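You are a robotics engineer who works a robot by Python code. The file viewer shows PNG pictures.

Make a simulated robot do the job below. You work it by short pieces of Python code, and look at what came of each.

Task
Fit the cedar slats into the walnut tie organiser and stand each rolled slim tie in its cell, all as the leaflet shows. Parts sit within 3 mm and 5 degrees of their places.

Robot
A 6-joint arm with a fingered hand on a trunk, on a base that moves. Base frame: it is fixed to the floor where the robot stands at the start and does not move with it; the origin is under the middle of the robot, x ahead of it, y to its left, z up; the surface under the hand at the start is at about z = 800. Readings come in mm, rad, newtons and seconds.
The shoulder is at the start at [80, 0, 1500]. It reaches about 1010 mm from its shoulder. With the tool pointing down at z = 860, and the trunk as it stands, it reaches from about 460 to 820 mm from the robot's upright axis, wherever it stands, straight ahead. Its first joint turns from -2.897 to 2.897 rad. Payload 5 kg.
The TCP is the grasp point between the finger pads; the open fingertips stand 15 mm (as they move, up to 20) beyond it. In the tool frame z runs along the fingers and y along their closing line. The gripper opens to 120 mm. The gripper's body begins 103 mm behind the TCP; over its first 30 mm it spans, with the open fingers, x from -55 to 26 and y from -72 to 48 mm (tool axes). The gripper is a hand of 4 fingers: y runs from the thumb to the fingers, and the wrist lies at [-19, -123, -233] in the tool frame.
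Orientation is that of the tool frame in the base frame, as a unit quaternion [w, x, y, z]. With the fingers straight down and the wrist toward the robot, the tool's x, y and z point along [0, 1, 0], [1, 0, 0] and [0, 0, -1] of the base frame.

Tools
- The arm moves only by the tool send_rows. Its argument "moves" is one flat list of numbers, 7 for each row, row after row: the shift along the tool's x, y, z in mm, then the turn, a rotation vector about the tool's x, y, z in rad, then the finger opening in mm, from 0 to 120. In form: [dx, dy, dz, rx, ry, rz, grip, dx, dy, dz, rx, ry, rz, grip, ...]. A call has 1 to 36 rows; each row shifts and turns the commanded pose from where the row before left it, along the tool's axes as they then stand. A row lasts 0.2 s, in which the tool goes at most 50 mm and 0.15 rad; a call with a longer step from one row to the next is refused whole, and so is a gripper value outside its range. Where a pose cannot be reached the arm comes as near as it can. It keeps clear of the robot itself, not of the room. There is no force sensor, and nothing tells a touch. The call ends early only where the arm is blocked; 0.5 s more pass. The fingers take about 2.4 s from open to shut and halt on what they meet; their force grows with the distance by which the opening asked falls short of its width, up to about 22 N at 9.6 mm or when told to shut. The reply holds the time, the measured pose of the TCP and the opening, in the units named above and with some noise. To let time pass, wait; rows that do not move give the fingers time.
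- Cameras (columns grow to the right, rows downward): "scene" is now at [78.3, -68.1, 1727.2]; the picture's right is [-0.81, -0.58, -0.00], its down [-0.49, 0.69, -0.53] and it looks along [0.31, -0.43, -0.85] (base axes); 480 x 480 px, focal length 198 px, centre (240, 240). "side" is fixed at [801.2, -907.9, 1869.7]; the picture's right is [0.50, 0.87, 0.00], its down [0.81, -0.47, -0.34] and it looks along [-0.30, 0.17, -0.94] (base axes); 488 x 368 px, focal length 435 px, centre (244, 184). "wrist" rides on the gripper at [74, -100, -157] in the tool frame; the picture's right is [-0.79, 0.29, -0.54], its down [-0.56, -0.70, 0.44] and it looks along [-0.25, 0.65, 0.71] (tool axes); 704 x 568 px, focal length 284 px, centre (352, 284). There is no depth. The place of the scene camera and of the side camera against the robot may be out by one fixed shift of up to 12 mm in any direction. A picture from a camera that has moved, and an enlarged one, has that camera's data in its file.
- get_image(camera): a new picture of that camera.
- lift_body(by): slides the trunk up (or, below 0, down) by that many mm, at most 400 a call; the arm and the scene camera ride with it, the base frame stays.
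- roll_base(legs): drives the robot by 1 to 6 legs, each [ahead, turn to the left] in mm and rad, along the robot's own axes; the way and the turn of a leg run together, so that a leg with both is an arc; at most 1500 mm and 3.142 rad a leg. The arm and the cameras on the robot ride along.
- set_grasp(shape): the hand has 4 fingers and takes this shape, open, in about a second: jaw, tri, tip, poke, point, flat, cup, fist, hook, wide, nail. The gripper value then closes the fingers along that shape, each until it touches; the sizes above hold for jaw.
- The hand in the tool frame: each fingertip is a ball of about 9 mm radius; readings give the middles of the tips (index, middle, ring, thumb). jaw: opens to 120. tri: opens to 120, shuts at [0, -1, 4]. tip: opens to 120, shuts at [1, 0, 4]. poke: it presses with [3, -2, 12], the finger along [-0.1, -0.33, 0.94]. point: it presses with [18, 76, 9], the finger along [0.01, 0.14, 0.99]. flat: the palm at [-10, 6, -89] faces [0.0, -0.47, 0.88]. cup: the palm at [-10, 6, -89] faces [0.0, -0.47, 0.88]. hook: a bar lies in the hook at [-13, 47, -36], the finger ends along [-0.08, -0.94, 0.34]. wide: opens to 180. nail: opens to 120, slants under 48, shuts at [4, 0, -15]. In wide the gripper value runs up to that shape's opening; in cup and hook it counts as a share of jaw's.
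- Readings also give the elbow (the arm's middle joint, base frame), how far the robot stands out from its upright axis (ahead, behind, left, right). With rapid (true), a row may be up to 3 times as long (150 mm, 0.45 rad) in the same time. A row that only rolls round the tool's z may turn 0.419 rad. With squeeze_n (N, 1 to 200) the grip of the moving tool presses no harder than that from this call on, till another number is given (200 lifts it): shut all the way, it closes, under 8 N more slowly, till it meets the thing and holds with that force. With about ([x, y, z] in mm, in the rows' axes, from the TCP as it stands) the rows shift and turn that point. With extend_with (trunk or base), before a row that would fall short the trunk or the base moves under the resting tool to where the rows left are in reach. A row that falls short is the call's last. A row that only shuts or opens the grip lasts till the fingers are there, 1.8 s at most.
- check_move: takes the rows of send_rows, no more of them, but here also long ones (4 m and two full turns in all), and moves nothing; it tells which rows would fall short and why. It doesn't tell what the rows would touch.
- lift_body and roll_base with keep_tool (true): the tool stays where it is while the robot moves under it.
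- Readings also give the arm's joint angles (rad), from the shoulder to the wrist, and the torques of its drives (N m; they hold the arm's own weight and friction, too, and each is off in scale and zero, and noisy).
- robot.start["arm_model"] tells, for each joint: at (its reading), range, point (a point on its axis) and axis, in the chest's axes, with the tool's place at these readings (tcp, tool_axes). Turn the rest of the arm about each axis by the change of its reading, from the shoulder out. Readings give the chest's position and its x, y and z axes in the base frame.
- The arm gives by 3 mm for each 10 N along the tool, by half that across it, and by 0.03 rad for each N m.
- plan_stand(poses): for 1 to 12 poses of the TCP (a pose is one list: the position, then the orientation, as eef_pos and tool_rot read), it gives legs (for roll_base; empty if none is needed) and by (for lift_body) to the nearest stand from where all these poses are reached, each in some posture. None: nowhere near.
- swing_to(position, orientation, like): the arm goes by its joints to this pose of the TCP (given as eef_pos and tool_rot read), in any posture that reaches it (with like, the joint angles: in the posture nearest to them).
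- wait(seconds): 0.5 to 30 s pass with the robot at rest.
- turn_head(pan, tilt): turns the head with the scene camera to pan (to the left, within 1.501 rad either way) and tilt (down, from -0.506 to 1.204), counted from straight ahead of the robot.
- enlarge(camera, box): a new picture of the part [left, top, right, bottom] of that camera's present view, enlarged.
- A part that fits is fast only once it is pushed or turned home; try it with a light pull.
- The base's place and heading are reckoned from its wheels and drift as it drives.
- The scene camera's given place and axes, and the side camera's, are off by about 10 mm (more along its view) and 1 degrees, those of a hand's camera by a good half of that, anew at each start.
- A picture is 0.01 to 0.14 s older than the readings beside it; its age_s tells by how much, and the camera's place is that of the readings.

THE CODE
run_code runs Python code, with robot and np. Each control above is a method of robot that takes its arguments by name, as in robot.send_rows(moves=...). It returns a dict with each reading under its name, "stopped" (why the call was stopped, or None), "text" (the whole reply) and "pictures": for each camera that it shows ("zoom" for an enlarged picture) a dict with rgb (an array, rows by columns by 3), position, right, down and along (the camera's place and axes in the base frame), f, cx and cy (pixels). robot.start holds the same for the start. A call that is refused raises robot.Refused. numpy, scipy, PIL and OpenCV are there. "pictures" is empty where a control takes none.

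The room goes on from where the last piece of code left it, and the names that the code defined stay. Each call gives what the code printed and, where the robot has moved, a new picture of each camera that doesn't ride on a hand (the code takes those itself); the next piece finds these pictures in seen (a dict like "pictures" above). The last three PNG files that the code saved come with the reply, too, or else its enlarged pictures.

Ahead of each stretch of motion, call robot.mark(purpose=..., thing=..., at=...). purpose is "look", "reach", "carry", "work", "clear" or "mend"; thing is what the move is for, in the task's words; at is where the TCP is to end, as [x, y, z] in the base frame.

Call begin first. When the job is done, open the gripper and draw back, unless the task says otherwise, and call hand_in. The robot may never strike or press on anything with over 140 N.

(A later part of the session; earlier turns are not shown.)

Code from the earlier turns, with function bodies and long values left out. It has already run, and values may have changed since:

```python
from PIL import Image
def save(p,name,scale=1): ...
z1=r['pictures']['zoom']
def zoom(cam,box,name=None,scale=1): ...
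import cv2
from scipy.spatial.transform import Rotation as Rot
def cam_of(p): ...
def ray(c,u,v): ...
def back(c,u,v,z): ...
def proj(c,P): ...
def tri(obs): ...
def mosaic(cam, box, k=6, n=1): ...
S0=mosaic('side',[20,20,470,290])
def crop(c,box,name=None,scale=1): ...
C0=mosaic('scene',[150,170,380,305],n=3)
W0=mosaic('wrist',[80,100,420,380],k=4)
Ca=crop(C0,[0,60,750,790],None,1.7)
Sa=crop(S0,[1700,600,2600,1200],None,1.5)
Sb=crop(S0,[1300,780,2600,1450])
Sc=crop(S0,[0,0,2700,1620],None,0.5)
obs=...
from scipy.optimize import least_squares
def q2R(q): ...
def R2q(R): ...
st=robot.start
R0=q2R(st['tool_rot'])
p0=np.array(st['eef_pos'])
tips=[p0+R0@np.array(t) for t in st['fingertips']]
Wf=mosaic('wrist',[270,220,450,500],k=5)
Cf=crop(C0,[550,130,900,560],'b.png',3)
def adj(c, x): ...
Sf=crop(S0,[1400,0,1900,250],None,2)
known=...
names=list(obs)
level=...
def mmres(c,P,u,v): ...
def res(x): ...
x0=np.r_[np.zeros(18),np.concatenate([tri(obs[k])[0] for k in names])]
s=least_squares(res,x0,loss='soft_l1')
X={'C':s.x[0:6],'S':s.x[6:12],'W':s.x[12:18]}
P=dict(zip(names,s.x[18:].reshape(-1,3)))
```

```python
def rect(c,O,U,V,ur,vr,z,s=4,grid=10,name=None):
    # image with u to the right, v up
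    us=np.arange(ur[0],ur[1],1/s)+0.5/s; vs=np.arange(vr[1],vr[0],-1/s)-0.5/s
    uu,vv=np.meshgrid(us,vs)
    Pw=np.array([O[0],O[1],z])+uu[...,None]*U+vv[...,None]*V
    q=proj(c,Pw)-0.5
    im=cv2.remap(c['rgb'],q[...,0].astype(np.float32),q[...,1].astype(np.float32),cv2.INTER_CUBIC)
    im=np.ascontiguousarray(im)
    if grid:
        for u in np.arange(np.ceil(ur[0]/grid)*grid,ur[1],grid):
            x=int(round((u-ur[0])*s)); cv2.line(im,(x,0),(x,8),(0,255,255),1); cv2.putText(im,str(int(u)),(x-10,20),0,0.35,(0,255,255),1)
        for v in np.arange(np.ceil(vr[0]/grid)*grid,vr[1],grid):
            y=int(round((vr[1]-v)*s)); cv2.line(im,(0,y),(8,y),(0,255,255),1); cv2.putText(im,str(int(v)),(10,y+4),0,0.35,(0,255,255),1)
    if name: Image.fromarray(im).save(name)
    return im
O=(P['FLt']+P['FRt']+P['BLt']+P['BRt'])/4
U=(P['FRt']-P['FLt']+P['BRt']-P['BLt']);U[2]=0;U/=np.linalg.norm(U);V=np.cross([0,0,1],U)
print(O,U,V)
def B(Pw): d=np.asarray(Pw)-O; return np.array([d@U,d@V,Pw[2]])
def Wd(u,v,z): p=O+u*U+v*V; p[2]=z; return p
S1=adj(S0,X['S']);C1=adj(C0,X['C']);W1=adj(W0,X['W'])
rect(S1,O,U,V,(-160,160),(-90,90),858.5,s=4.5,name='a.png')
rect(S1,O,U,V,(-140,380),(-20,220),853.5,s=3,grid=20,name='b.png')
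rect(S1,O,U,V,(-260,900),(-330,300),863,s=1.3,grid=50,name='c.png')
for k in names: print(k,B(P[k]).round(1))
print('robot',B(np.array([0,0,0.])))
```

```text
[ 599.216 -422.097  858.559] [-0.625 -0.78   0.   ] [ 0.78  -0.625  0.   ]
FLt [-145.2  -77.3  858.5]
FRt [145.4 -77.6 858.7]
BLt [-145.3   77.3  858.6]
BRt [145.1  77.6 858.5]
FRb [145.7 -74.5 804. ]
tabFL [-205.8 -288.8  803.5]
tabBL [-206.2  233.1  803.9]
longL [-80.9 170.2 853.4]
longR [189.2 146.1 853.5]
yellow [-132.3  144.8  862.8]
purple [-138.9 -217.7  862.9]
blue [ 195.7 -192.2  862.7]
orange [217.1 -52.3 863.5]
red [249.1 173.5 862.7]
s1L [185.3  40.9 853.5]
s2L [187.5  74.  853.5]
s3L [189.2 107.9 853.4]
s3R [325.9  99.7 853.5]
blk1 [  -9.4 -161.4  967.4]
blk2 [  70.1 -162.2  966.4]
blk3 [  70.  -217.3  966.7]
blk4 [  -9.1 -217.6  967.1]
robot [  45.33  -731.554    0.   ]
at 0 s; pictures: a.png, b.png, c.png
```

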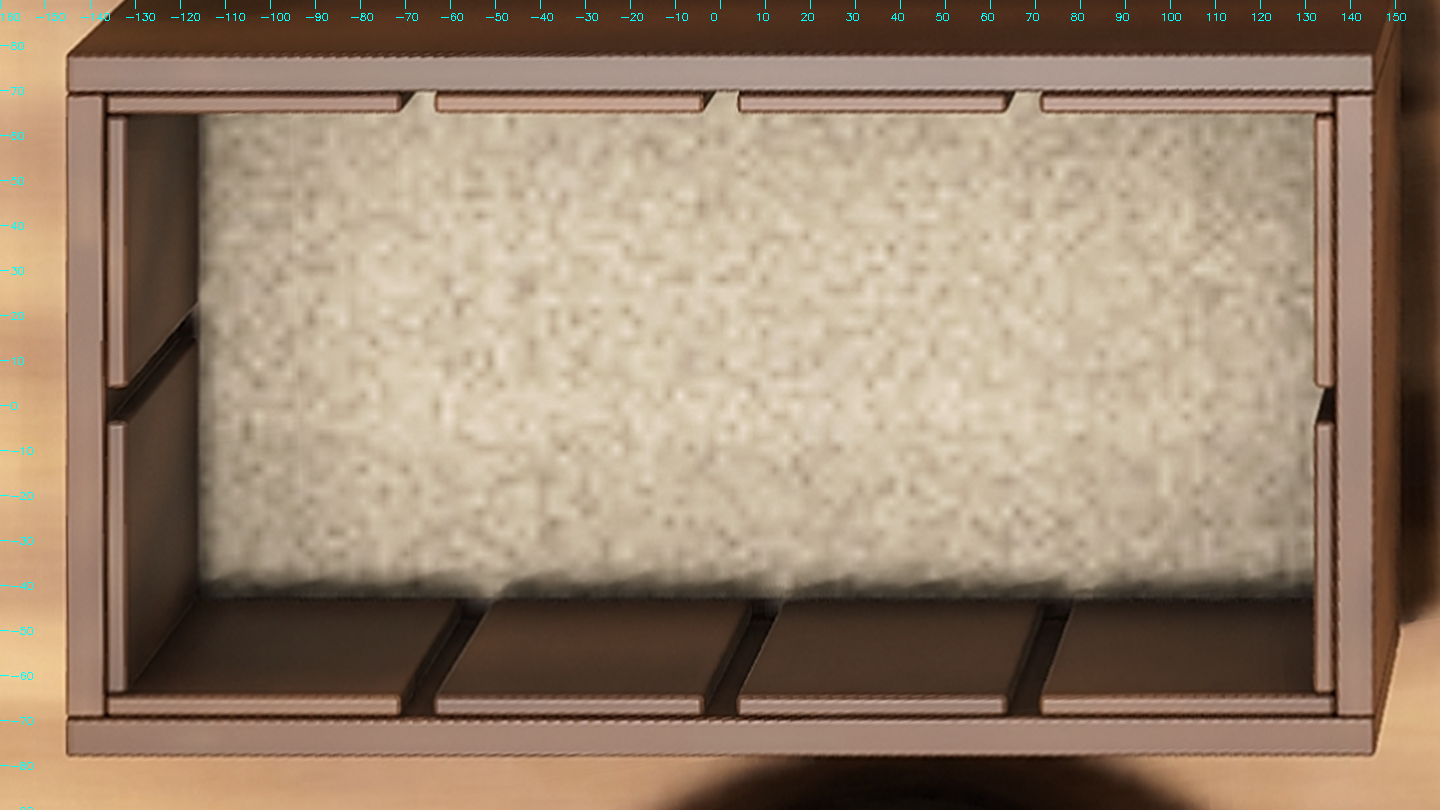

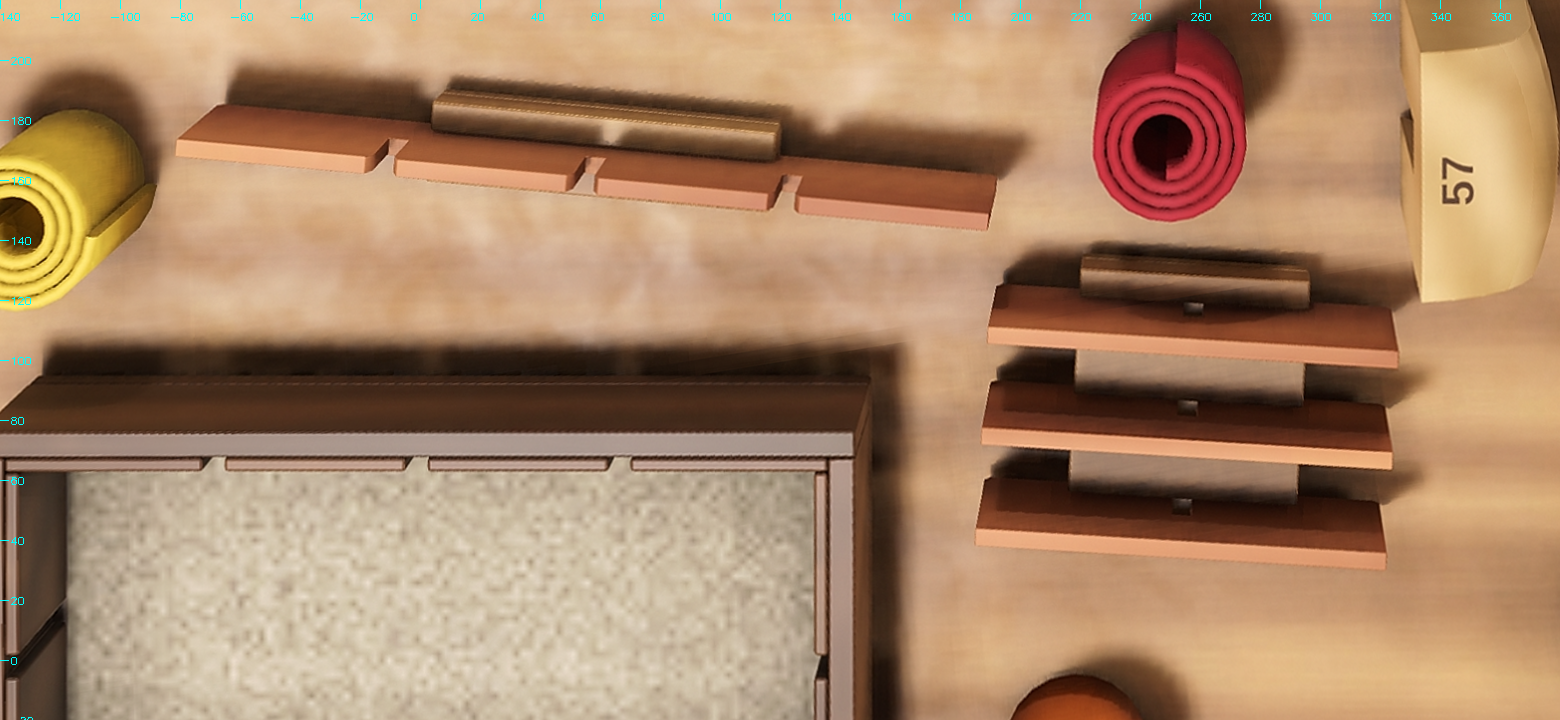

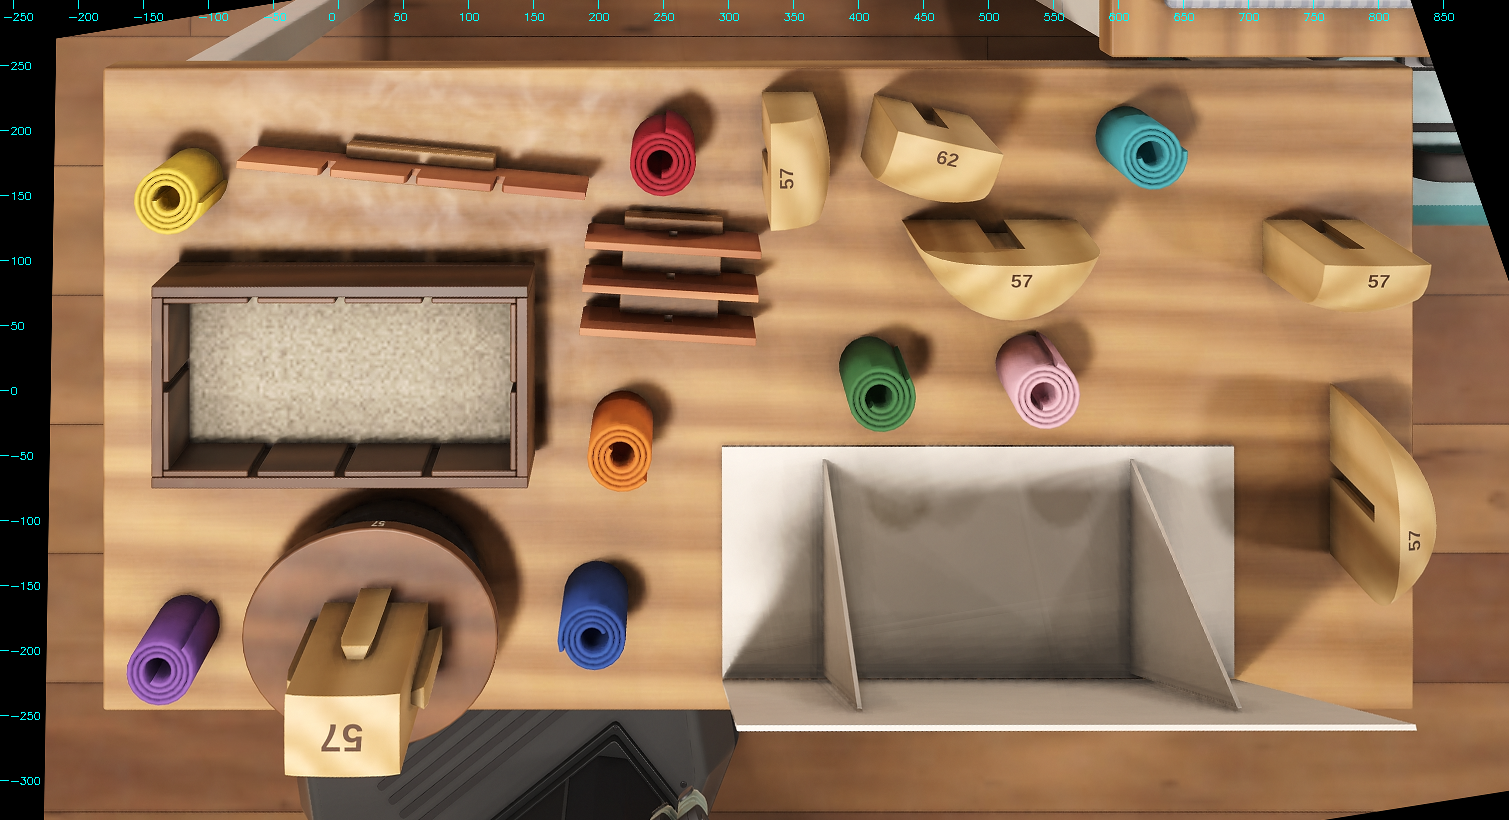

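```python
zc=cam_of(z1); zc['id']='C'
def A(c): return adj(c,X[c['id']])
for n,o in {'leafTR':[(zc,394,70),(Sc,197,52)],'leafTL':[(Cf,386,364),(Sc,753,124)],'leafbaseBL':[(Ca,1081,542),(Sc,731,337)],'teal':[(zc,175,47),(Sc,287,521)],
  'h57a':[(Ca,982,32),(Sc,589,609)],'h57b':[(Ca,1020,74),(Sc,633,559)],'h62':[(zc,73,36),(Sc,477,552)],'h57c':[(zc,133,81),(Sc,433,436)]}.items():
    p,e=tri([(A(c),u,v) for c,u,v in o]); print(n,B(p).round(1),np.round(e,1))
print('leafBL',B(back(A(Ca),1207,849,805)).round(1),'leafBR',B(back(A(zc),362,293,805)).round(1))
for n,(u,v) in {'green':(581,355),'pink':(436,336),'teal':(286,521)}.items(): print(n,B(back(A(Sc),u,v,863)).round(1))
for n,(u,v) in {'tabFR':(194,66),'tabBR':(22,571)}.items(): print(n,B(back(A(Sc),u,v,803.5)).round(1))
am=st['arm_model']
AX=np.array(am['axis']);PT=np.array(am['point']);Q0=np.array(am['at']);RG=np.array(am['range'])
AXn=np.array([a/np.linalg.norm(a) if np.linalg.norm(a)>0 else a for a in AX])
TCP0=np.array(am['tcp']);TR0=np.array(am['tool_axes']).T
def fk(q,full=False):
    R=np.eye(3);t=np.zeros(3);pts=[]
    for i in range(7):
        pts.append(R@PT[i]+t)
        if i==2: continue
        Ri=Rot.from_rotvec(AXn[i]*(q[i]-Q0[i])).as_matrix()
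        t=t+R@(PT[i]-Ri@PT[i]); R=R@Ri
    p=R@TCP0+t; Rt=R@TR0
    return (p,Rt,np.array(pts)) if full else (p,Rt)
print(fk(Q0,True))
for q4 in (0.035,0.2,0.4,0.8):
    q=Q0.copy();q[3]=q4;pts=fk(q,True)[2];print(q4,np.linalg.norm(pts[5]-pts[1]))
full=robot.get_image(camera='scene')['pictures']['scene']; save(full,'a.png',2)
full=robot.get_image(camera='side')['pictures']['side']; save(full,'b.png',2)
zoom('wrist',[0,200,300,568],'c.png')
```

```text
leafTR [ 714.5 -114.  1064.5] [0.6 0.6]
leafTL [ 297.8 -125.1 1051. ] [0.4 0.4]
leafbaseBL [297.7 -73.3 807.9] [0.1 0.1]
teal [622.9 177.4 869.9] [0.6 0.6]
h57a [350.3 221.1 898.1] [17.5 17.5]
h57b [340.5 175.3 905.8] [0.3 0.3]
h62 [456.5 193.1 921.1] [0. 0.]
h57c [514.5  99.5 904. ] [0.5 0.5]
leafBL [ 299.5 -261.2  805. ] leafBR [ 708.3 -262.4  805. ]
green [418.6  -8.5 863. ]
pink [543.9  -6.6 863. ]
teal [626.8 175.3 863. ]
tabFR [ 861.  -285.5  803.5]
tabBR [857.9 237.1 803.5]
(array([ 250.1, -506.6, -412.5]), array([[ 0.   ,  1.   , -0.001],
       [ 1.   ,  0.   , -0.001],
       [-0.001, -0.001, -1.   ]]), array([[  79.9,    0.3,  105.1],
       [  79.9,    0.3,    0.1],
       [  85.1,  -57.2, -107.6],
       [ 100.3, -225.3, -340.4],
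       [ 110.3, -336.4, -310.6],
       [ 127.3, -525.9, -179.4],
       [ 169.4, -525.9, -235.4]]))
0.035 748.2356257468919
0.2 751.0255515549507
0.4 747.613338635124
0.8 718.6715868415919
at 0 s; pictures: a.png, b.png, c.png
```

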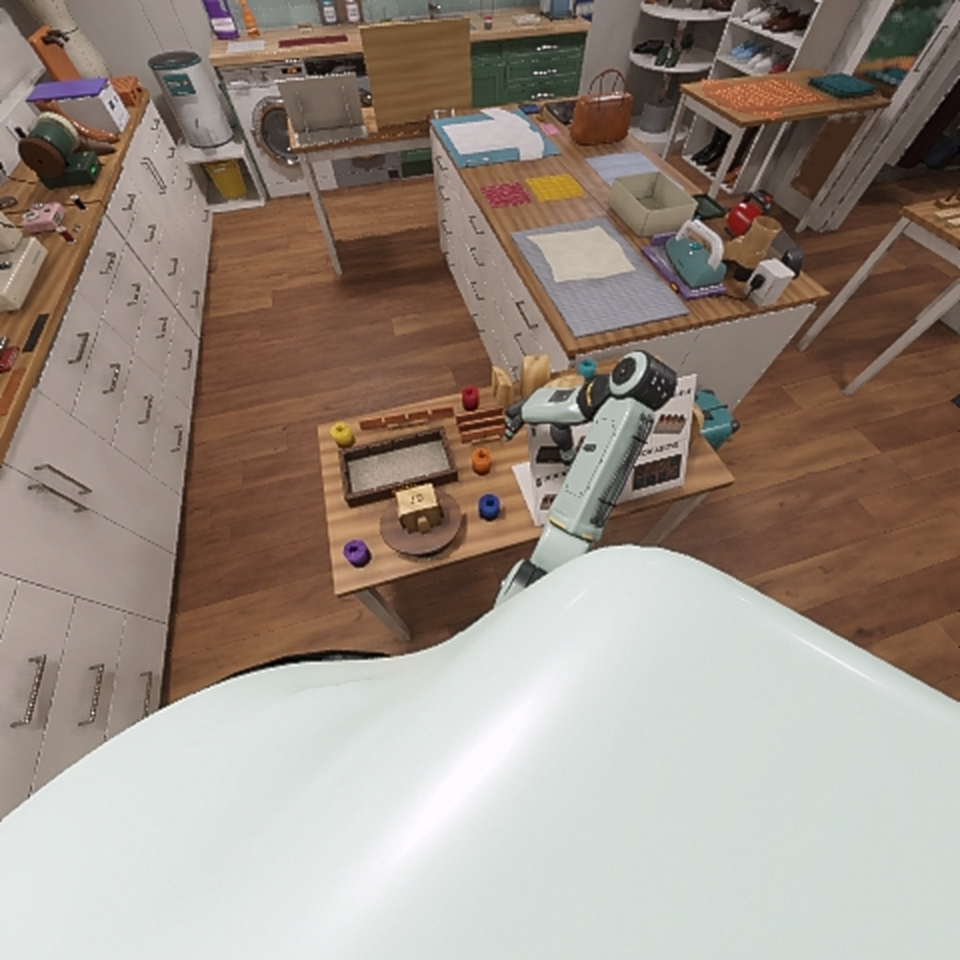

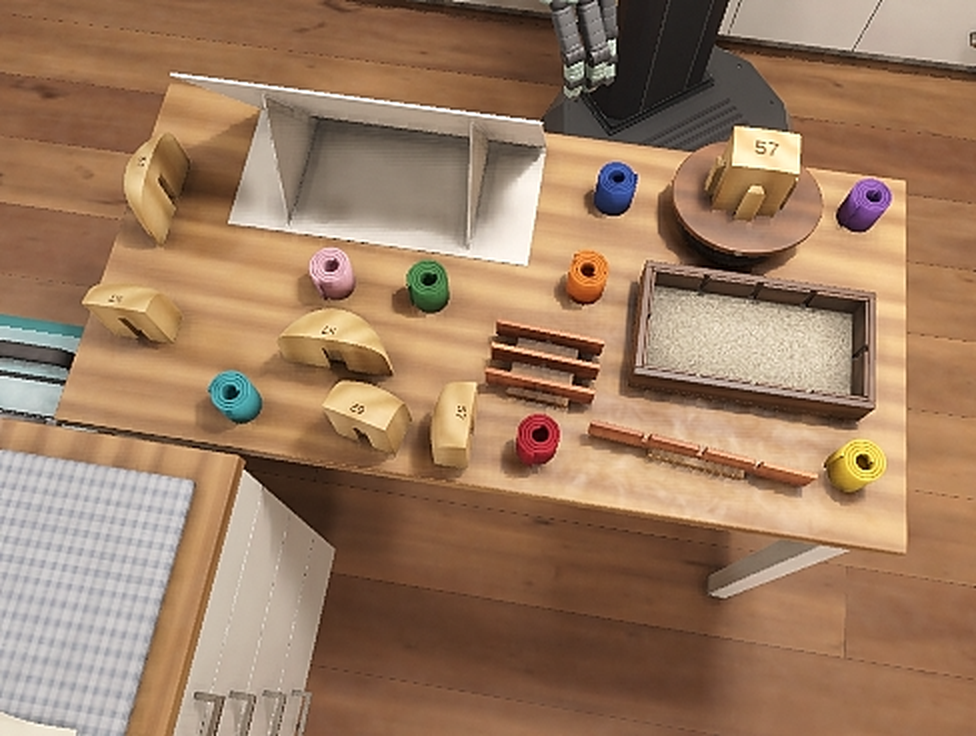

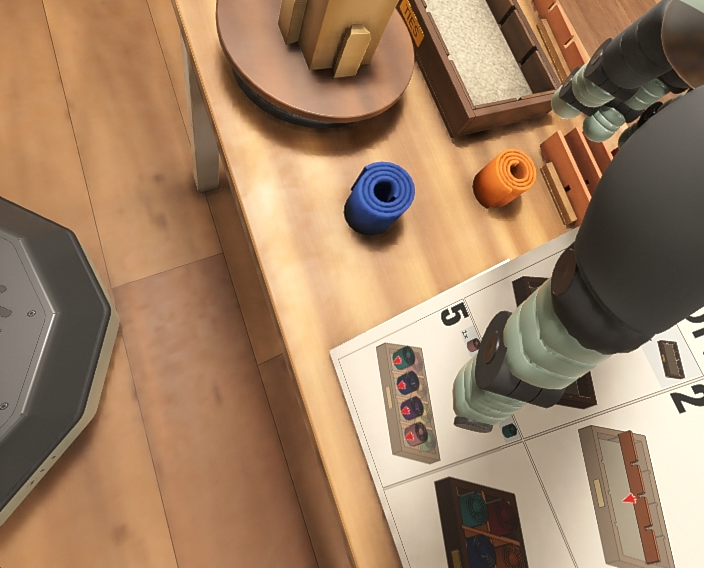

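```python
import time
RB=np.stack([U,V,[0,0,1.]],1)   # box frame -> base frame
def Rb(phi):  # tool down, tool y at angle phi (deg) in box frame; result in box frame
    y=np.array([np.cos(np.radians(phi)),np.sin(np.radians(phi)),0]);z=np.array([0,0,-1.]);return np.stack([np.cross(y,z),y,z],1)
WR=TR0.T@(PT[5]-TCP0); print(WR)
SH=PT[1].copy()
L1=np.linalg.norm(PT[3]-PT[1]);L2=np.linalg.norm(PT[5]-PT[3])
def rv(a,t): return Rot.from_rotvec(a*t).as_matrix()
def ik(p,R,seed=None):
    # chest frame; returns list of solutions
    w=p+R@WR; d=w-SH; r=np.hypot(d[0],d[1]); D=np.linalg.norm(d)
    if D>L1+L2-0.5: return []
    az=np.arctan2(d[1],d[0]); d0=PT[5]-SH; az0=np.arctan2(d0[1],d0[0])
    q=Q0.copy(); q[0]=Q0[0]-((az-az0+np.pi)%(2*np.pi)-np.pi)
    q[0]=(q[0]+np.pi)%(2*np.pi)-np.pi
    def ang(D,r,dz):
        return np.arctan2(r,-dz)-np.arccos(np.clip((L1**2+D**2-L2**2)/(2*L1*D),-1,1)), np.pi-np.arccos(np.clip((L1**2+L2**2-D**2)/(2*L1*L2),-1,1))
    a,b=ang(D,r,d[2]); a0,b0=ang(np.linalg.norm(d0),np.hypot(d0[0],d0[1]),d0[2])
    q[1]=Q0[1]+a-a0; q[3]=Q0[3]+b-b0
    R3=rv(AXn[0],q[0]-Q0[0])@rv(AXn[1],q[1]-Q0[1])@rv(AXn[3],q[3]-Q0[3])
    M=R3.T@R@TR0.T  # = R5 R6 R7
    a5,a6,a7=AXn[4],AXn[5],AXn[6]
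    t=M@a7; c=np.clip(t@a5,-1,1); sols=[]
    for q6 in (-np.arccos(c),np.arccos(c)):
        R6=rv(a6,q6-Q0[5]); s=R6@a7
        sp=s-a5*(s@a5);tp=t-a5*(t@a5)
        d5=np.arctan2(np.cross(sp,tp)@a5,sp@tp)
        R7=(rv(a5,d5)@R6).T@M; d7=Rot.from_matrix(R7).as_rotvec()@a7
        qq=q.copy();qq[4]=(Q0[4]+d5+np.pi)%(2*np.pi)-np.pi;qq[5]=q6;qq[6]=(Q0[6]+d7+np.pi)%(2*np.pi)-np.pi
        sols.append(qq)
    return sols
print(ik(TCP0,TR0)); 
p=np.array([600,100,-640.]);R=Rb(10)
for q in ik(p,R): print(q,fk(q)[0],np.abs(fk(q)[1]-R).max())
def segdist(P_,a,b):
    ab=b-a;t=np.clip(((P_-a)@ab)/(ab@ab),0,1);return np.linalg.norm(P_-a-t[:,None]*ab,axis=1)
uu,tt=np.meshgrid(np.arange(297,716,12.),np.linspace(0,1,16))
LEAF=np.stack([uu.ravel(),-262+146*tt.ravel(),805+258*tt.ravel()],1)
LEAF=np.vstack([LEAF]+[np.stack([np.full(20,u_),np.linspace(-122,-84,20),np.linspace(1045,806,20)],1) for u_ in(385,625)])
uu,vv=np.meshgrid(np.linspace(-10,72,7),np.linspace(-219,-160,6))
BLK=np.vstack([np.stack([uu.ravel(),vv.ravel(),np.full(uu.size,z)],1) for z in(968,940,910,880)])
OBS=np.vstack([LEAF,BLK])
def evalpose(stand,pb,R,branch=0):
    us,vs,h,zc=stand
    Rc=rv(np.array([0,0,1.]),np.radians(h)); c=np.array([us,vs,zc])
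    S=ik(Rc.T@(np.array(pb)-c),Rc.T@R)
    if not S: return None
    q=S[branch]
    m=min(min(q[i]-RG[i,0],RG[i,1]-q[i]) for i in(0,1,4,5,6)); m=min(m,RG[3,1]-q[3],q[3]-0.35)
    pts=fk(q,True)[2]@Rc.T+c; pb=np.array(pb)
    T=lambda a: pb+R@np.array(a,float)
    cl=min((segdist(OBS,pts[1],pts[3])-60).min(),(segdist(OBS,pts[3],pts[4])-55).min(),(segdist(OBS,pts[4],pts[5])-55).min(),(np.linalg.norm(OBS-pts[5],axis=1)-68).min(),
           (segdist(OBS,pts[5],T([-15,10,-100]))-48).min(),(np.linalg.norm(OBS-T([74,-100,-157]),axis=1)-30).min(),(segdist(OBS,T([0,-55,-100]),T([0,-40,0]))-25).min())
    return q,m,cl,pts
tasks={'longP':((74,156,845),[85]),'longD':((20,0,850),[90]),'s1P':((226,38,845),[86.6]),'s3P':((230,105,845),[86.6]),
 'sD1':((-67,28,850),[180]),'sD3':((67,28,850),[180]),
 'yellow':((-132,145,860),range(30,181,15)),'red':((249,173,860),range(30,181,15)),'orange':((217,-52,860),range(0,181,15)),'blue':((196,-192,860),range(-30,211,15)),'purple':((-139,-218,860),range(30,241,15)),
 'green':((418,-8,860),range(-45,181,15)),'pink':((544,-6,860),range(-45,181,15)),'teal':((625,177,860),range(-15,136,15)),
 'c1':((-101,34,872),[45,135]),'c4':((101,34,872),[45,135]),'c5':((-101,-34,872),[45,135]),'c8':((101,-34,872),[45,135])}
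def evalstand(stand,verbose=False):
    worst=1e9;wk=None
    for k,(pb,phis) in tasks.items():
        best=(-1e3,None,None,None)
        for ph in phis:
            e=evalpose(stand,pb,Rb(ph))
            if e is None: continue
            sc=min(e[1]*200,e[2])
            if sc>best[0]: best=(sc,ph,e[0],e[2])
        if verbose: print(k,best)
        if best[0]<worst: worst=best[0];wk=k
        if worst<-500 and not verbose: break
    return worst,wk
t=time.time()
for zc in(1500,1550):
  for vs in(-480,-520,-560,-600):
    print(zc,vs,[(us,)+tuple((lambda r:(int(r[0]),r[1]))(evalstand((us,vs,90,zc)))) for us in(150,200,250,300,350)])
print(time.time()-t)
```

```text
[ -19.417 -122.986 -232.992]
[array([ 1.481,  0.492,  0.   ,  1.682,  0.716, -1.992, -1.117]), array([ 1.481,  0.492,  0.   ,  1.682, -2.426,  1.992,  2.024])]
[-0.146  0.064  0.     1.611  0.02  -1.029 -0.033] [ 599.892   99.906 -640.076] 2.8583860133312703e-05
[-0.146  0.064  0.     1.611 -3.121  1.029  3.109] [ 599.949   99.94  -640.196] 2.822325931708176e-05
1500 -480 [(150, -10, 'pink'), (200, -19, 'green'), (250, -27, 'green'), (300, -28, 'green'), (350, -28, 'green')]
1500 -520 [(150, -1000, 'teal'), (200, -10, 'green'), (250, -19, 'green'), (300, -26, 'green'), (350, -1000, 'yellow')]
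1500 -560 [(150, -1000, 'teal'), (200, -1000, 'teal'), (250, -1000, 'teal'), (300, -1000, 'yellow'), (350, -1000, 'yellow')]
1500 -600 [(150, -1000, 'teal'), (200, -1000, 'teal'), (250, -1000, 'yellow'), (300, -1000, 'yellow'), (350, -1000, 'sD1')]
1550 -480 [(150, -1000, 'teal'), (200, 0, 's1P'), (250, -3, 'green'), (300, -8, 's3P'), (350, -1000, 'yellow')]
1550 -520 [(150, -1000, 'teal'), (200, -1000, 'teal'), (250, -1000, 'teal'), (300, -1000, 'yellow'), (350, -1000, 'yellow')]
1550 -560 [(150, -1000, 'teal'), (200, -1000, 'teal'), (250, -1000, 'yellow'), (300, -1000, 'yellow'), (350, -1000, 'sD1')]
1550 -600 [(150, -1000, 'yellow'), (200, -1000, 'yellow'), (250, -1000, 'sD1'), (300, -1000, 'longP'), (350, -1000, 'longP')]
4.504229307174683
at 0 s; pictures: none, as the robot has not moved
```

```python
def besttask(us,vs,h,k,zs=(1400,1450,1500,1550)):
    pb,phis=tasks[k]; best=(-999,None,None)
    for zc in zs:
        for ph in phis:
            e=evalpose((us,vs,h,zc),pb,Rb(ph))
            if e is None: continue
            sc=min(e[1]*300,e[2])
            if sc>best[0]: best=(int(sc),ph,zc)
    return best
t=time.time()
for vs in(-450,-490,-530,-570):
    for us in(0,60,120,180,240,300):
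        print(us,vs,[besttask(us,vs,70,k) for k in('green','pink','teal','yellow','blue')])
print(time.time()-t)
```

```text
0 -450 [(38, -30, 1550), (38, -30, 1550), (-999, None, None), (145, 180, 1550), (40, -30, 1550)]
60 -450 [(28, -45, 1550), (40, -45, 1550), (48, 0, 1400), (149, 180, 1550), (40, -30, 1550)]
120 -450 [(16, 180, 1550), (16, -45, 1550), (54, 15, 1500), (132, 45, 1550), (39, 105, 1550)]
180 -450 [(0, 180, 1550), (11, 180, 1500), (57, 0, 1500), (143, 165, 1550), (39, 105, 1550)]
240 -450 [(-9, 180, 1550), (11, 180, 1550), (72, -15, 1500), (138, 150, 1550), (39, 105, 1550)]
300 -450 [(-12, -45, 1550), (1, 180, 1550), (55, 0, 1550), (115, 150, 1500), (39, 105, 1550)]
0 -490 [(38, -45, 1550), (25, -15, 1550), (-999, None, None), (153, 30, 1550), (40, -30, 1550)]
60 -490 [(31, -45, 1550), (28, -30, 1550), (22, 30, 1400), (136, 45, 1550), (40, -30, 1550)]
120 -490 [(22, 180, 1550), (33, -45, 1550), (41, 15, 1450), (126, 60, 1550), (39, 105, 1550)]
180 -490 [(8, 180, 1550), (15, -45, 1550), (48, 15, 1500), (123, 165, 1500), (39, 105, 1550)]
240 -490 [(-3, 180, 1550), (11, 180, 1550), (58, -15, 1450), (116, 150, 1500), (39, 105, 1550)]
300 -490 [(-5, -45, 1550), (10, 180, 1550), (51, 15, 1550), (116, 120, 1500), (39, 105, 1550)]
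0 -530 [(40, -30, 1550), (13, 0, 1550), (-999, None, None), (143, 45, 1550), (40, -30, 1550)]
60 -530 [(38, -45, 1550), (17, -15, 1550), (-999, None, None), (133, 60, 1550), (40, -30, 1550)]
120 -530 [(24, -45, 1550), (24, -30, 1550), (7, 30, 1400), (127, 135, 1550), (39, 105, 1550)]
180 -530 [(21, 180, 1550), (35, -45, 1550), (28, 0, 1400), (119, 150, 1500), (39, 105, 1550)]
240 -530 [(6, -45, 1550), (20, -45, 1550), (31, 30, 1500), (111, 120, 1500), (39, 105, 1550)]
300 -530 [(5, -45, 1550), (11, 180, 1550), (41, 45, 1550), (100, 105, 1450), (39, 105, 1550)]
0 -570 [(30, -30, 1500), (2, 0, 1500), (-999, None, None), (135, 45, 1500), (40, -30, 1550)]
60 -570 [(35, -30, 1550), (8, 0, 1550), (-999, None, None), (120, 120, 1550), (40, -30, 1550)]
120 -570 [(38, -45, 1550), (15, -15, 1550), (-999, None, None), (109, 135, 1500), (39, 105, 1550)]
180 -570 [(30, -45, 1550), (28, -30, 1550), (15, 75, 1400), (110, 120, 1500), (39, 105, 1550)]
240 -570 [(23, -45, 1550), (30, -45, 1550), (21, 30, 1450), (95, 120, 1450), (39, 105, 1550)]
300 -570 [(22, -45, 1550), (32, -45, 1550), (25, 75, 1500), (88, 105, 1400), (39, 105, 1550)]
10.78669810295105
at 0 s; pictures: none, as the robot has not moved
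```

```python
def besttask(us,vs,h,k,zs=(1400,1450,1500,1550),mm=0.08):
    pb,phis=tasks[k]; best=(-999,None,None)
    for zc in zs:
        for ph in phis:
            e=evalpose((us,vs,h,zc),pb,Rb(ph))
            if e is None or e[1]<mm: continue
            sc=e[2]
            if sc>best[0]: best=(int(sc),ph,zc)
    return best
for h in (50,90):
  for vs in(-520,-550,-580):
    for us in(160,200,240,280):
        print(h,us,vs,[besttask(us,vs,h,k) for k in('green','pink','teal','longP','sD1','blue')])
Cl=mosaic('scene',[150,250,390,350],k=5); save(Cl,'a.png')
Sl=mosaic('side',[250,0,420,110],k=6); save(Sl,'b.png')
print('leg foot',B(back(adj(Cl,X['C']),(205-150)*5,(319-250)*5,0)))
```

```text
50 160 -520 [(21, 180, 1550), (36, -45, 1550), (19, 75, 1450), (100, 85, 1550), (90, 180, 1550), (39, 105, 1550)]
50 200 -520 [(9, 180, 1550), (25, -45, 1550), (45, 30, 1500), (108, 85, 1550), (90, 180, 1550), (39, 105, 1550)]
50 240 -520 [(6, -45, 1550), (17, -45, 1550), (57, 15, 1500), (101, 85, 1550), (90, 180, 1550), (39, 105, 1550)]
50 280 -520 [(6, -45, 1550), (12, -45, 1550), (42, 45, 1550), (94, 85, 1550), (90, 180, 1550), (39, 105, 1550)]
50 160 -550 [(25, -45, 1550), (23, -30, 1550), (2, 75, 1400), (108, 85, 1550), (90, 180, 1550), (39, 105, 1550)]
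50 200 -550 [(21, 180, 1550), (48, -45, 1550), (23, 30, 1450), (116, 85, 1550), (90, 180, 1550), (39, 105, 1550)]
50 240 -550 [(19, -45, 1550), (35, -45, 1550), (37, 45, 1500), (113, 85, 1550), (90, 180, 1500), (39, 105, 1550)]
50 280 -550 [(18, -45, 1550), (27, -45, 1550), (38, 30, 1500), (114, 85, 1550), (90, 180, 1500), (39, 105, 1550)]
50 160 -580 [(20, 180, 1500), (11, -15, 1550), (-999, None, None), (121, 85, 1550), (90, 180, 1500), (39, 105, 1550)]
50 200 -580 [(38, -45, 1550), (32, -30, 1550), (10, 30, 1400), (131, 85, 1550), (90, 180, 1500), (39, 105, 1550)]
50 240 -580 [(38, -45, 1550), (23, -30, 1550), (18, 45, 1450), (104, 85, 1500), (90, 180, 1500), (39, 105, 1550)]
50 280 -580 [(38, -45, 1550), (18, -30, 1550), (19, 30, 1450), (99, 85, 1500), (90, 180, 1450), (39, 105, 1550)]
90 160 -520 [(16, -45, 1550), (45, -45, 1550), (34, 30, 1450), (88, 85, 1550), (90, 180, 1550), (39, 105, 1550)]
90 200 -520 [(17, 180, 1550), (29, -45, 1550), (47, 45, 1500), (94, 85, 1550), (90, 180, 1550), (39, 105, 1550)]
90 240 -520 [(7, 180, 1550), (19, -45, 1550), (53, 0, 1450), (102, 85, 1550), (90, 180, 1550), (39, 105, 1550)]
90 280 -520 [(1, -45, 1550), (12, -45, 1550), (50, 45, 1550), (98, 85, 1550), (90, 180, 1550), (39, 105, 1550)]
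90 160 -550 [(27, -45, 1550), (28, -30, 1550), (16, 30, 1400), (95, 85, 1550), (90, 180, 1550), (39, 105, 1550)]
90 200 -550 [(18, -45, 1550), (53, -45, 1550), (25, 60, 1450), (101, 85, 1550), (90, 180, 1550), (39, 105, 1550)]
90 240 -550 [(16, 180, 1550), (35, -45, 1550), (43, 15, 1450), (108, 85, 1550), (90, 180, 1550), (39, 105, 1550)]
90 280 -550 [(11, -45, 1550), (25, -45, 1550), (42, 30, 1500), (107, 85, 1550), (90, 180, 1550), (39, 105, 1550)]
90 160 -580 [(38, -45, 1550), (14, -15, 1550), (-999, None, None), (105, 85, 1550), (90, 180, 1550), (39, 105, 1550)]
90 200 -580 [(35, -45, 1550), (34, -30, 1550), (9, 60, 1400), (111, 85, 1550), (90, 180, 1550), (39, 105, 1550)]
90 240 -580 [(29, -45, 1550), (22, -30, 1550), (30, 45, 1450), (118, 85, 1550), (90, 180, 1550), (39, 105, 1550)]
90 280 -580 [(26, -45, 1550), (15, -30, 1550), (21, 30, 1450), (120, 85, 1550), (90, 180, 1500), (39, 105, 1550)]
leg foot [-156.554 -261.47     0.   ]
at 0 s; pictures: a.png, b.png
```

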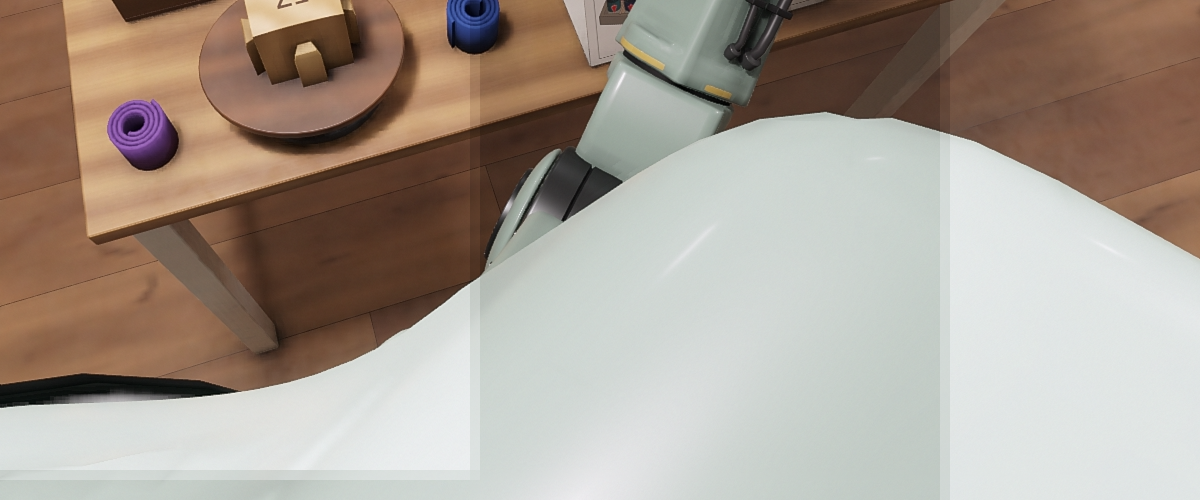

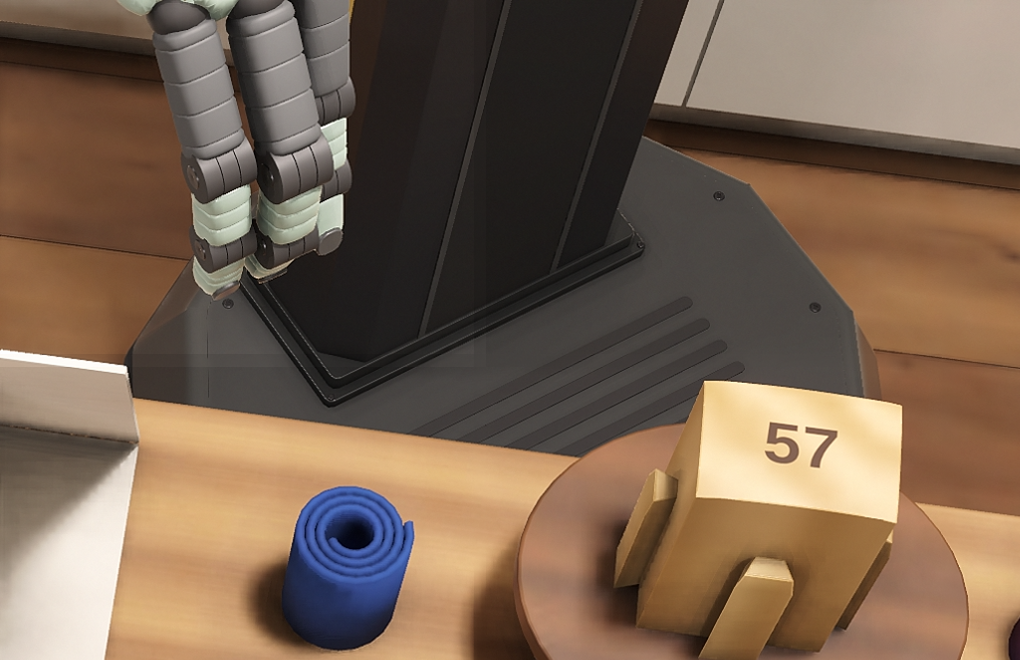

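```python
r=robot.get_image(camera='wrist'); print({k:v for k,v in r.items() if k!='pictures'})
for i in range(4):
    p=robot.get_image(camera='wrist')['pictures']['wrist']; print(p['position'],p['right']*1000,p['along']*1000)
def Pw(pb): return Wd(*pb)
def Rw(phi): return RB@Rb(phi)
def rows_between(p,R,p2,R2,g):
    return list(R.T@(p2-p))+list(Rot.from_matrix(R.T@R2).as_rotvec())+[g]
# emulate another stand from here
def emu(stand,pb,phi):
    us,vs,h,zc=stand
    Rc=rv(np.array([0,0,1.]),np.radians(h)); c=np.array([us,vs,zc])
    return Rc.T@(np.array(pb)-c)+np.array([0.4,-0.9,1500.6]),Rc.T@Rb(phi)
stand=(189,-566,50,1500)
for k,ph,zc in [('longP',85,1500),('longD',90,1500),('s1P',86.6,1500),('sD1',180,1500),('sD3',180,1500),('yellow',120,1500),('red',90,1500),('orange',90,1500),('blue',105,1500),('blue',135,1550),('purple',135,1500),('green',-45,1550),('pink',-30,1550),('teal',45,1460),('c8',135,1500),('c8',45,1500),('c5',45,1500),('c1',45,1500)]:
    s_=stand[:3]+(zc,)
    p,R=emu(s_,tasks[k][0],ph); e=evalpose(s_,tasks[k][0],Rb(ph))
    try: t=robot.check_move(moves=rows_between(p0,R0,p,R,60))['text']
    except Exception as ex: t=str(ex)
    print(k,ph,None if e is None else (e[0].round(2),round(e[2])),'|',t[:300])
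```

```text
{'stopped': None, 'text': 'taken', 'taken': ''}
[ 148.4 -433.8 1244.8] [ 287.5 -790.   541.5] [ 652.7 -252.1 -714.4]
[ 148.4 -433.8 1244.8] [ 287.5 -790.   541.5] [ 652.7 -252.1 -714.4]
[ 148.4 -433.8 1244.8] [ 287.5 -790.   541.5] [ 652.7 -252.1 -714.4]
[ 148.4 -433.8 1244.8] [ 287.5 -790.   541.5] [ 652.7 -252.1 -714.4]
longP 85 (array([-0.98,  0.49,  0.  ,  0.95, -0.3 , -0.85,  0.5 ]), 92) | would fall short: row 1 (row 1: joint 5 at its end (1 is at the shoulder); short by 1062.0 mm and 0.593 rad; another posture of the arm reaches the last pose; with extend_with the robot looks for a place from which the rows are in reach)
fingertips at the last pose, as now bent (base frame): [[533.0
longD 90 (array([-1.18,  0.13,  0.  ,  1.51, -0.33, -1.07,  0.56]), 53) | would fall short: row 1 (row 1: joint 5 at its end (1 is at the shoulder); short by 993.0 mm and 0.681 rad; another posture of the arm reaches the last pose; with extend_with the robot looks for a place from which the rows are in reach)
fingertips at the last pose, as now bent (base frame): [[375.0,
s1P 86.6 (array([-0.7 ,  0.09,  0.  ,  1.53, -0.05, -0.98,  0.08]), 0) | would fall short: row 1 (row 1: the arm would meet the robot's body; short by 503.0 mm and 0.349 rad; another posture of the arm reaches the last pose; with extend_with the robot looks for a place from which the rows are in reach)
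fingertips at the last pose, as now bent (base frame): [[539.0, 406.0
sD1 180 (array([-1.02,  0.57,  0.  ,  0.82,  0.65, -1.24, -1.42]), 91) | would fall short: row 1 (row 1: joint 5 at its end (1 is at the shoulder); short by 1094.0 mm and 2.234 rad; another posture of the arm reaches the last pose; with extend_with the robot looks for a place from which the rows are in reach)
fingertips at the last pose, as now bent (base frame): [[244.0
sD3 180 (array([-0.79,  0.47,  0.  ,  1.  ,  0.65, -1.44, -1.56]), 44) | would fall short: row 1 (row 1: joint 5 at its end (1 is at the shoulder); short by 999.0 mm and 2.234 rad; another posture of the arm reaches the last pose; with extend_with the robot looks for a place from which the rows are in reach)
fingertips at the last pose, as now bent (base frame): [[330.0,
yellow 120 (array([-1.19,  0.8 ,  0.  ,  0.42,  0.04, -0.58, -0.06]), 139) | would fall short: row 1 (row 1: joint 5 at its end (1 is at the shoulder); short by 1209.0 mm and 1.204 rad; another posture of the arm reaches the last pose; with extend_with the robot looks for a place from which the rows are in reach)
fingertips at the last pose, as now bent (base frame): [[358.0
red 90 (array([-0.65,  0.47,  0.  ,  1.03,  0.04, -0.86, -0.07]), 0) | every row is in reach
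fingertips at the last pose, as now bent (base frame): [[655.0, 478.0, 858.0], [670.0, 461.0, 857.0], [684.0, 445.0, 862.0], [555.0, 384.0, 860.0]]
orange 90 (array([-0.71, -0.13,  0.  ,  1.81, -0.01, -1.04,  0.01]), 14) | would fall short: row 1 (row 1: joint 5 at its end (1 is at the shoulder); short by 814.0 mm and 0.646 rad; another posture of the arm reaches the last pose; with extend_with the robot looks for a place from which the rows are in reach)
fingertips at the last pose, as now bent (base frame): [[462.0,
blue 105 (array([-0.67, -0.45,  0.  ,  2.07,  0.21, -1.  , -0.35]), 40) | would fall short: row 1 (row 1: joint 5 at its end (1 is at the shoulder); short by 749.0 mm and 0.925 rad; no clear posture reaches the last pose from here; it does with the base 100.0 mm ahead and 0.0 to the left; it does with the tool turned by [-0.209, 0.157, 0.0] rad about the base axes; with e
blue 135 (array([-0.47, -0.32,  0.  ,  1.83,  0.58, -1.2 , -1.15]), 33) | would fall short: row 1 (row 1: joint 5 at its end (1 is at the shoulder); short by 768.0 mm and 1.449 rad; the last pose is in reach with the trunk moved by 50.0 mm; with extend_with the robot looks for a place from which the rows are in reach)
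fingertips at the last pose, as now bent (base frame):
purple 135 (array([-1.62, -0.07,  0.  ,  1.76, -0.09, -1.05,  0.15]), 51) | would fall short: row 1 (row 1: joint 5 at its end (1 is at the shoulder); short by 1009.0 mm and 1.466 rad; another posture of the arm reaches the last pose; with extend_with the robot looks for a place from which the rows are in reach)
fingertips at the last pose, as now bent (base frame): [[57.0,
green -45 (array([-0.56,  0.61,  0.  ,  0.63, -0.5 , -1.66,  2.28]), 32) | would fall short: row 1 (row 1: the arm would meet the robot's body; short by 448.0 mm and 0.908 rad; another posture of the arm reaches the last pose; with extend_with the robot looks for a place from which the rows are in reach)
fingertips at the last pose, as now bent (base frame): [[579.0, 114.0
pink -30 (array([-0.37,  0.61,  0.  ,  0.63, -0.64, -1.42,  1.92]), 25) | every row is in reach
fingertips at the last pose, as now bent (base frame): [[679.0, 21.0, 807.0], [658.0, 16.0, 806.0], [636.0, 13.0, 811.0], [648.0, 155.0, 810.0]]
teal 45 None | would fall short: row 1 (row 1: the arm is stretched; short by 4.0 mm and 0.0 rad; the last pose is in reach with the trunk moved by -150.0 mm; with extend_with the robot looks for a place from which the rows are in reach)
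fingertips at the last pose, as now bent (base frame): [[920.0, 144.0, 898.0]
c8 135 (array([-0.79,  0.05,  0.  ,  1.67,  0.42, -1.22, -0.74]), 36) | would fall short: row 1 (row 1: joint 5 at its end (1 is at the shoulder); short by 921.0 mm and 1.431 rad; another posture of the arm reaches the last pose; with extend_with the robot looks for a place from which the rows are in reach)
fingertips at the last pose, as now bent (base frame): [[352.0,
c8 45 (array([-1.22,  0.11,  0.  ,  1.59, -0.62, -1.52,  1.28]), 53) | would fall short: row 1 (row 1: the arm would meet the robot's body; short by 557.0 mm and 0.052 rad; another posture of the arm reaches the last pose; with extend_with the robot looks for a place from which the rows are in reach)
fingertips at the last pose, as now bent (base frame): [[422.0, 410.0
c5 45 (array([-1.54,  0.46,  0.  ,  1.08, -0.64, -1.58,  1.63]), 93) | would fall short: row 1 (row 1: joint 5 at its end (1 is at the shoulder); short by 1053.0 mm and 0.087 rad; another posture of the arm reaches the last pose; with extend_with the robot looks for a place from which the rows are in reach)
fingertips at the last pose, as now bent (base frame): [[293.0
c1 45 (array([-1.46,  0.64,  0.  ,  0.78, -0.65, -1.43,  1.64]), 115) | would fall short: row 1 (row 1: joint 5 at its end (1 is at the shoulder); short by 1086.0 mm and 0.087 rad; another posture of the arm reaches the last pose; with extend_with the robot looks for a place from which the rows are in reach)
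fingertips at the last pose, as now bent (base frame): [[345.0
at 0 s; pictures: scene, side
```

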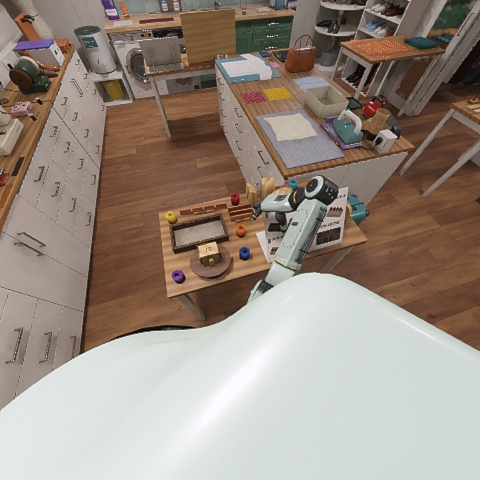

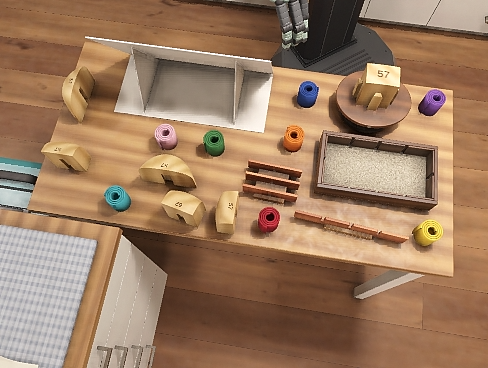

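```python
from scipy.spatial.transform import Slerp
from scipy.interpolate import PchipInterpolator
cmd={'p':p0.copy(),'R':Rot.from_matrix(R0).as_matrix(),'g':120.}
def path(wps,vmax=42,wmax=0.13,ease=True,start=None,gmax=10):
    # wps: list of (p,R,g) in base frame; smooth path through them -> list of poses, one per row
    s0=start or cmd
    pts=[(s0['p'],s0['R'],s0['g'])]+list(wps)
    d=[0]
    for a,b in zip(pts[:-1],pts[1:]):
        d.append(d[-1]+max(np.linalg.norm(b[0]-a[0])/vmax,Rot.from_matrix(a[1].T@b[1]).magnitude()/wmax,abs(b[2]-a[2])/gmax,1e-3))
    d=np.array(d)
    fp=PchipInterpolator(d,np.array([RB.T@a[0] for a in pts])); sl=Slerp(d,Rot.from_matrix(np.array([a[1] for a in pts])))
    ss=np.linspace(0,d[-1],600); PP=fp(ss)@RB.T; RR=sl(ss); GG=np.interp(ss,d,[a[2] for a in pts])
    c=np.maximum(np.maximum(np.linalg.norm(np.diff(PP,axis=0),axis=1)/vmax,(RR[:-1].inv()*RR[1:]).magnitude()/wmax),np.abs(np.diff(GG))/gmax)+1e-9
    c=np.r_[0,np.cumsum(c)]; L=c[-1]
    n=int(np.ceil(L+(1.2 if ease and L>1.5 else 0)-1e-6)); n=max(n,1)
    w=np.ones(n)
    if ease and n>=3: w[0]=0.5;w[-1]=0.3
    t=np.cumsum(w)/w.sum()*L
    sk=np.clip(np.interp(t,c,ss),0,d[-1]); sk[-1]=d[-1]
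    return [(RB@fp(x),sl(x).as_matrix(),float(np.interp(x,d,[a[2] for a in pts]))) for x in sk]
def torows(poses,start=None):
    s0=start or cmd; p,R=s0['p'],s0['R']; rows=[]
    for p2,R2,g in poses:
        rows+=rows_between(p,R,p2,R2,g); p,R=p2,R2
    return [float(x) for x in rows]
last=dict(st)
def show(r):
    global last
    last=r
    p=np.array(r['eef_pos']);R=q2R(r['tool_rot'])
    print('t',r['time_s'],'stopped',r['stopped'],'box',B(p).round(1),'err(box)',(RB.T@(p-cmd['p'])).round(2),'rot err',(RB.T@Rot.from_matrix(R@cmd['R'].T).as_rotvec()).round(4),'w',r['gripper_width'],'\n q',r['joint angles'],'chest',r['chest position'],'\n tips',r['fingertips'])
def go(poses,**kw):
    for i in range(0,len(poses),36):
        ch=poses[i:i+36]
        r=robot.send_rows(moves=torows(ch),**kw)
        cmd['p'],cmd['R'],cmd['g']=ch[-1][0].copy(),ch[-1][1].copy(),ch[-1][2]
        show(r)
        if r['stopped']: print(r['text']); break
    return r
def curstand():
    c=B(np.array(last['chest position'])); h=np.degrees(np.arctan2(np.array(last['chest axes'][0])@V,np.array(last['chest axes'][0])@U)); return (c[0],c[1],h,c[2])
def audit(poses,stand=None,check=True,every=1):
    stand=stand or curstand(); out=[]
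    for p,R,g in poses:
        e=evalpose(stand,B(p),RB.T@R)
        out.append((B(p).round(0),None if e is None else (e[0].round(2),round(e[2]))))
    for o in out[::every]: print(o)
    if check: print(robot.check_move(moves=torows(poses[:36]))['text'][:400])
ps=path([(Pw((215,-150,1075)),Rw(114),95),(Pw((74,30,1000)),Rw(85),44)])
audit(ps)
```

```text
(array([ 271., -208., 1086.]), (array([ 1.45,  0.47,  0.  ,  1.71,  0.69, -1.95, -1.06]), 94))
(array([ 245., -182., 1082.]), (array([ 1.37,  0.45,  0.  ,  1.74,  0.64, -1.87, -0.94]), 77))
(array([ 219., -155., 1076.]), (array([ 1.3 ,  0.43,  0.  ,  1.75,  0.57, -1.79, -0.82]), 69))
(array([ 194., -126., 1069.]), (array([ 1.21,  0.42,  0.  ,  1.74,  0.49, -1.7 , -0.7 ]), 75))
(array([ 169.,  -97., 1059.]), (array([ 1.13,  0.42,  0.  ,  1.71,  0.41, -1.61, -0.59]), 94))
(array([ 145.,  -68., 1048.]), (array([ 1.05,  0.43,  0.  ,  1.66,  0.32, -1.52, -0.48]), 100))
(array([ 122.,  -38., 1035.]), (array([ 0.98,  0.45,  0.  ,  1.58,  0.24, -1.43, -0.36]), 94))
(array([ 101.,   -9., 1021.]), (array([ 0.91,  0.48,  0.  ,  1.48,  0.15, -1.34, -0.23]), 102))
(array([  80.,   21., 1005.]), (array([ 0.84,  0.53,  0.  ,  1.36,  0.07, -1.25, -0.1 ]), 121))
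(array([  74.,   30., 1000.]), (array([ 0.83,  0.54,  0.  ,  1.32,  0.04, -1.22, -0.06]), 129))
every row is in reach
fingertips at the last pose, as now bent (base frame): [[632.0, -540.0, 996.0], [618.0, -557.0, 995.0], [602.0, -573.0, 1000.0], [528.0, -451.0, 998.0]]
at 0 s; pictures: scene, side
```

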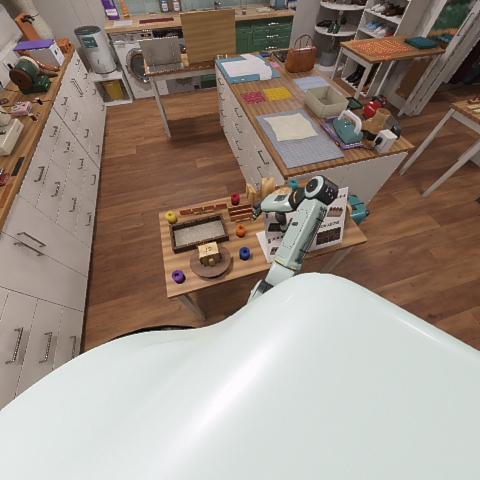

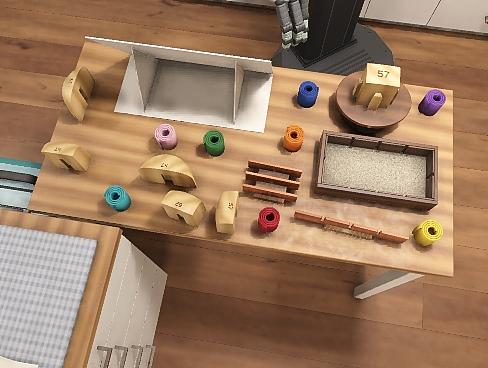

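```python
W0h=mosaic('wrist',[130,120,410,370],k=6); W0h['id']='W'
W0l=mosaic('wrist',[230,400,450,568],k=6); save(W0l,'c.png')
robot.mark(purpose='reach',thing='long cedar slat',at=[float(x) for x in Pw((74,156,846))])
r=robot.set_grasp(shape='tri'); show(r)
r=go(ps)
W2=mosaic('wrist',[0,0,704,568],k=2); save(W2,'a.png')
C2=mosaic('scene',[150,170,380,305],n=2); crop(C2,[650,50,1250,650],'b.png',2)
```

```text
t 0.9 stopped None box [ 285.1 -220.5 1087.7] err(box) [ 0.13 -0.16  0.1 ] rot err [-0.  0.  0.] w 118.5 
 q [1.482, 0.492, 0.0, 1.682, 0.716, -1.991, -1.117] chest [0.3, -0.9, 1500.6] 
 tips [[11.4, 68.0, 4.5], [-10.6, 68.9, 5.1], [-32.2, -8.2, -62.5], [-0.5, -70.3, 1.5]]
t 3.5 stopped None box [  73.5   29.7 1000. ] err(box) [-0.5  -0.34  0.  ] rot err [ 0.001  0.002 -0.001] w 45.4 
 q [0.826, 0.548, 0.0, 1.312, 0.04, -1.215, -0.063] chest [-0.1, -0.8, 1500.6] 
 tips [[10.8, 29.6, 3.3], [-12.1, 31.3, 5.2], [-33.2, -7.7, -66.5], [0.1, -31.8, 3.5]]
at 4 s; pictures: scene, side, c.png, a.png, b.png
```

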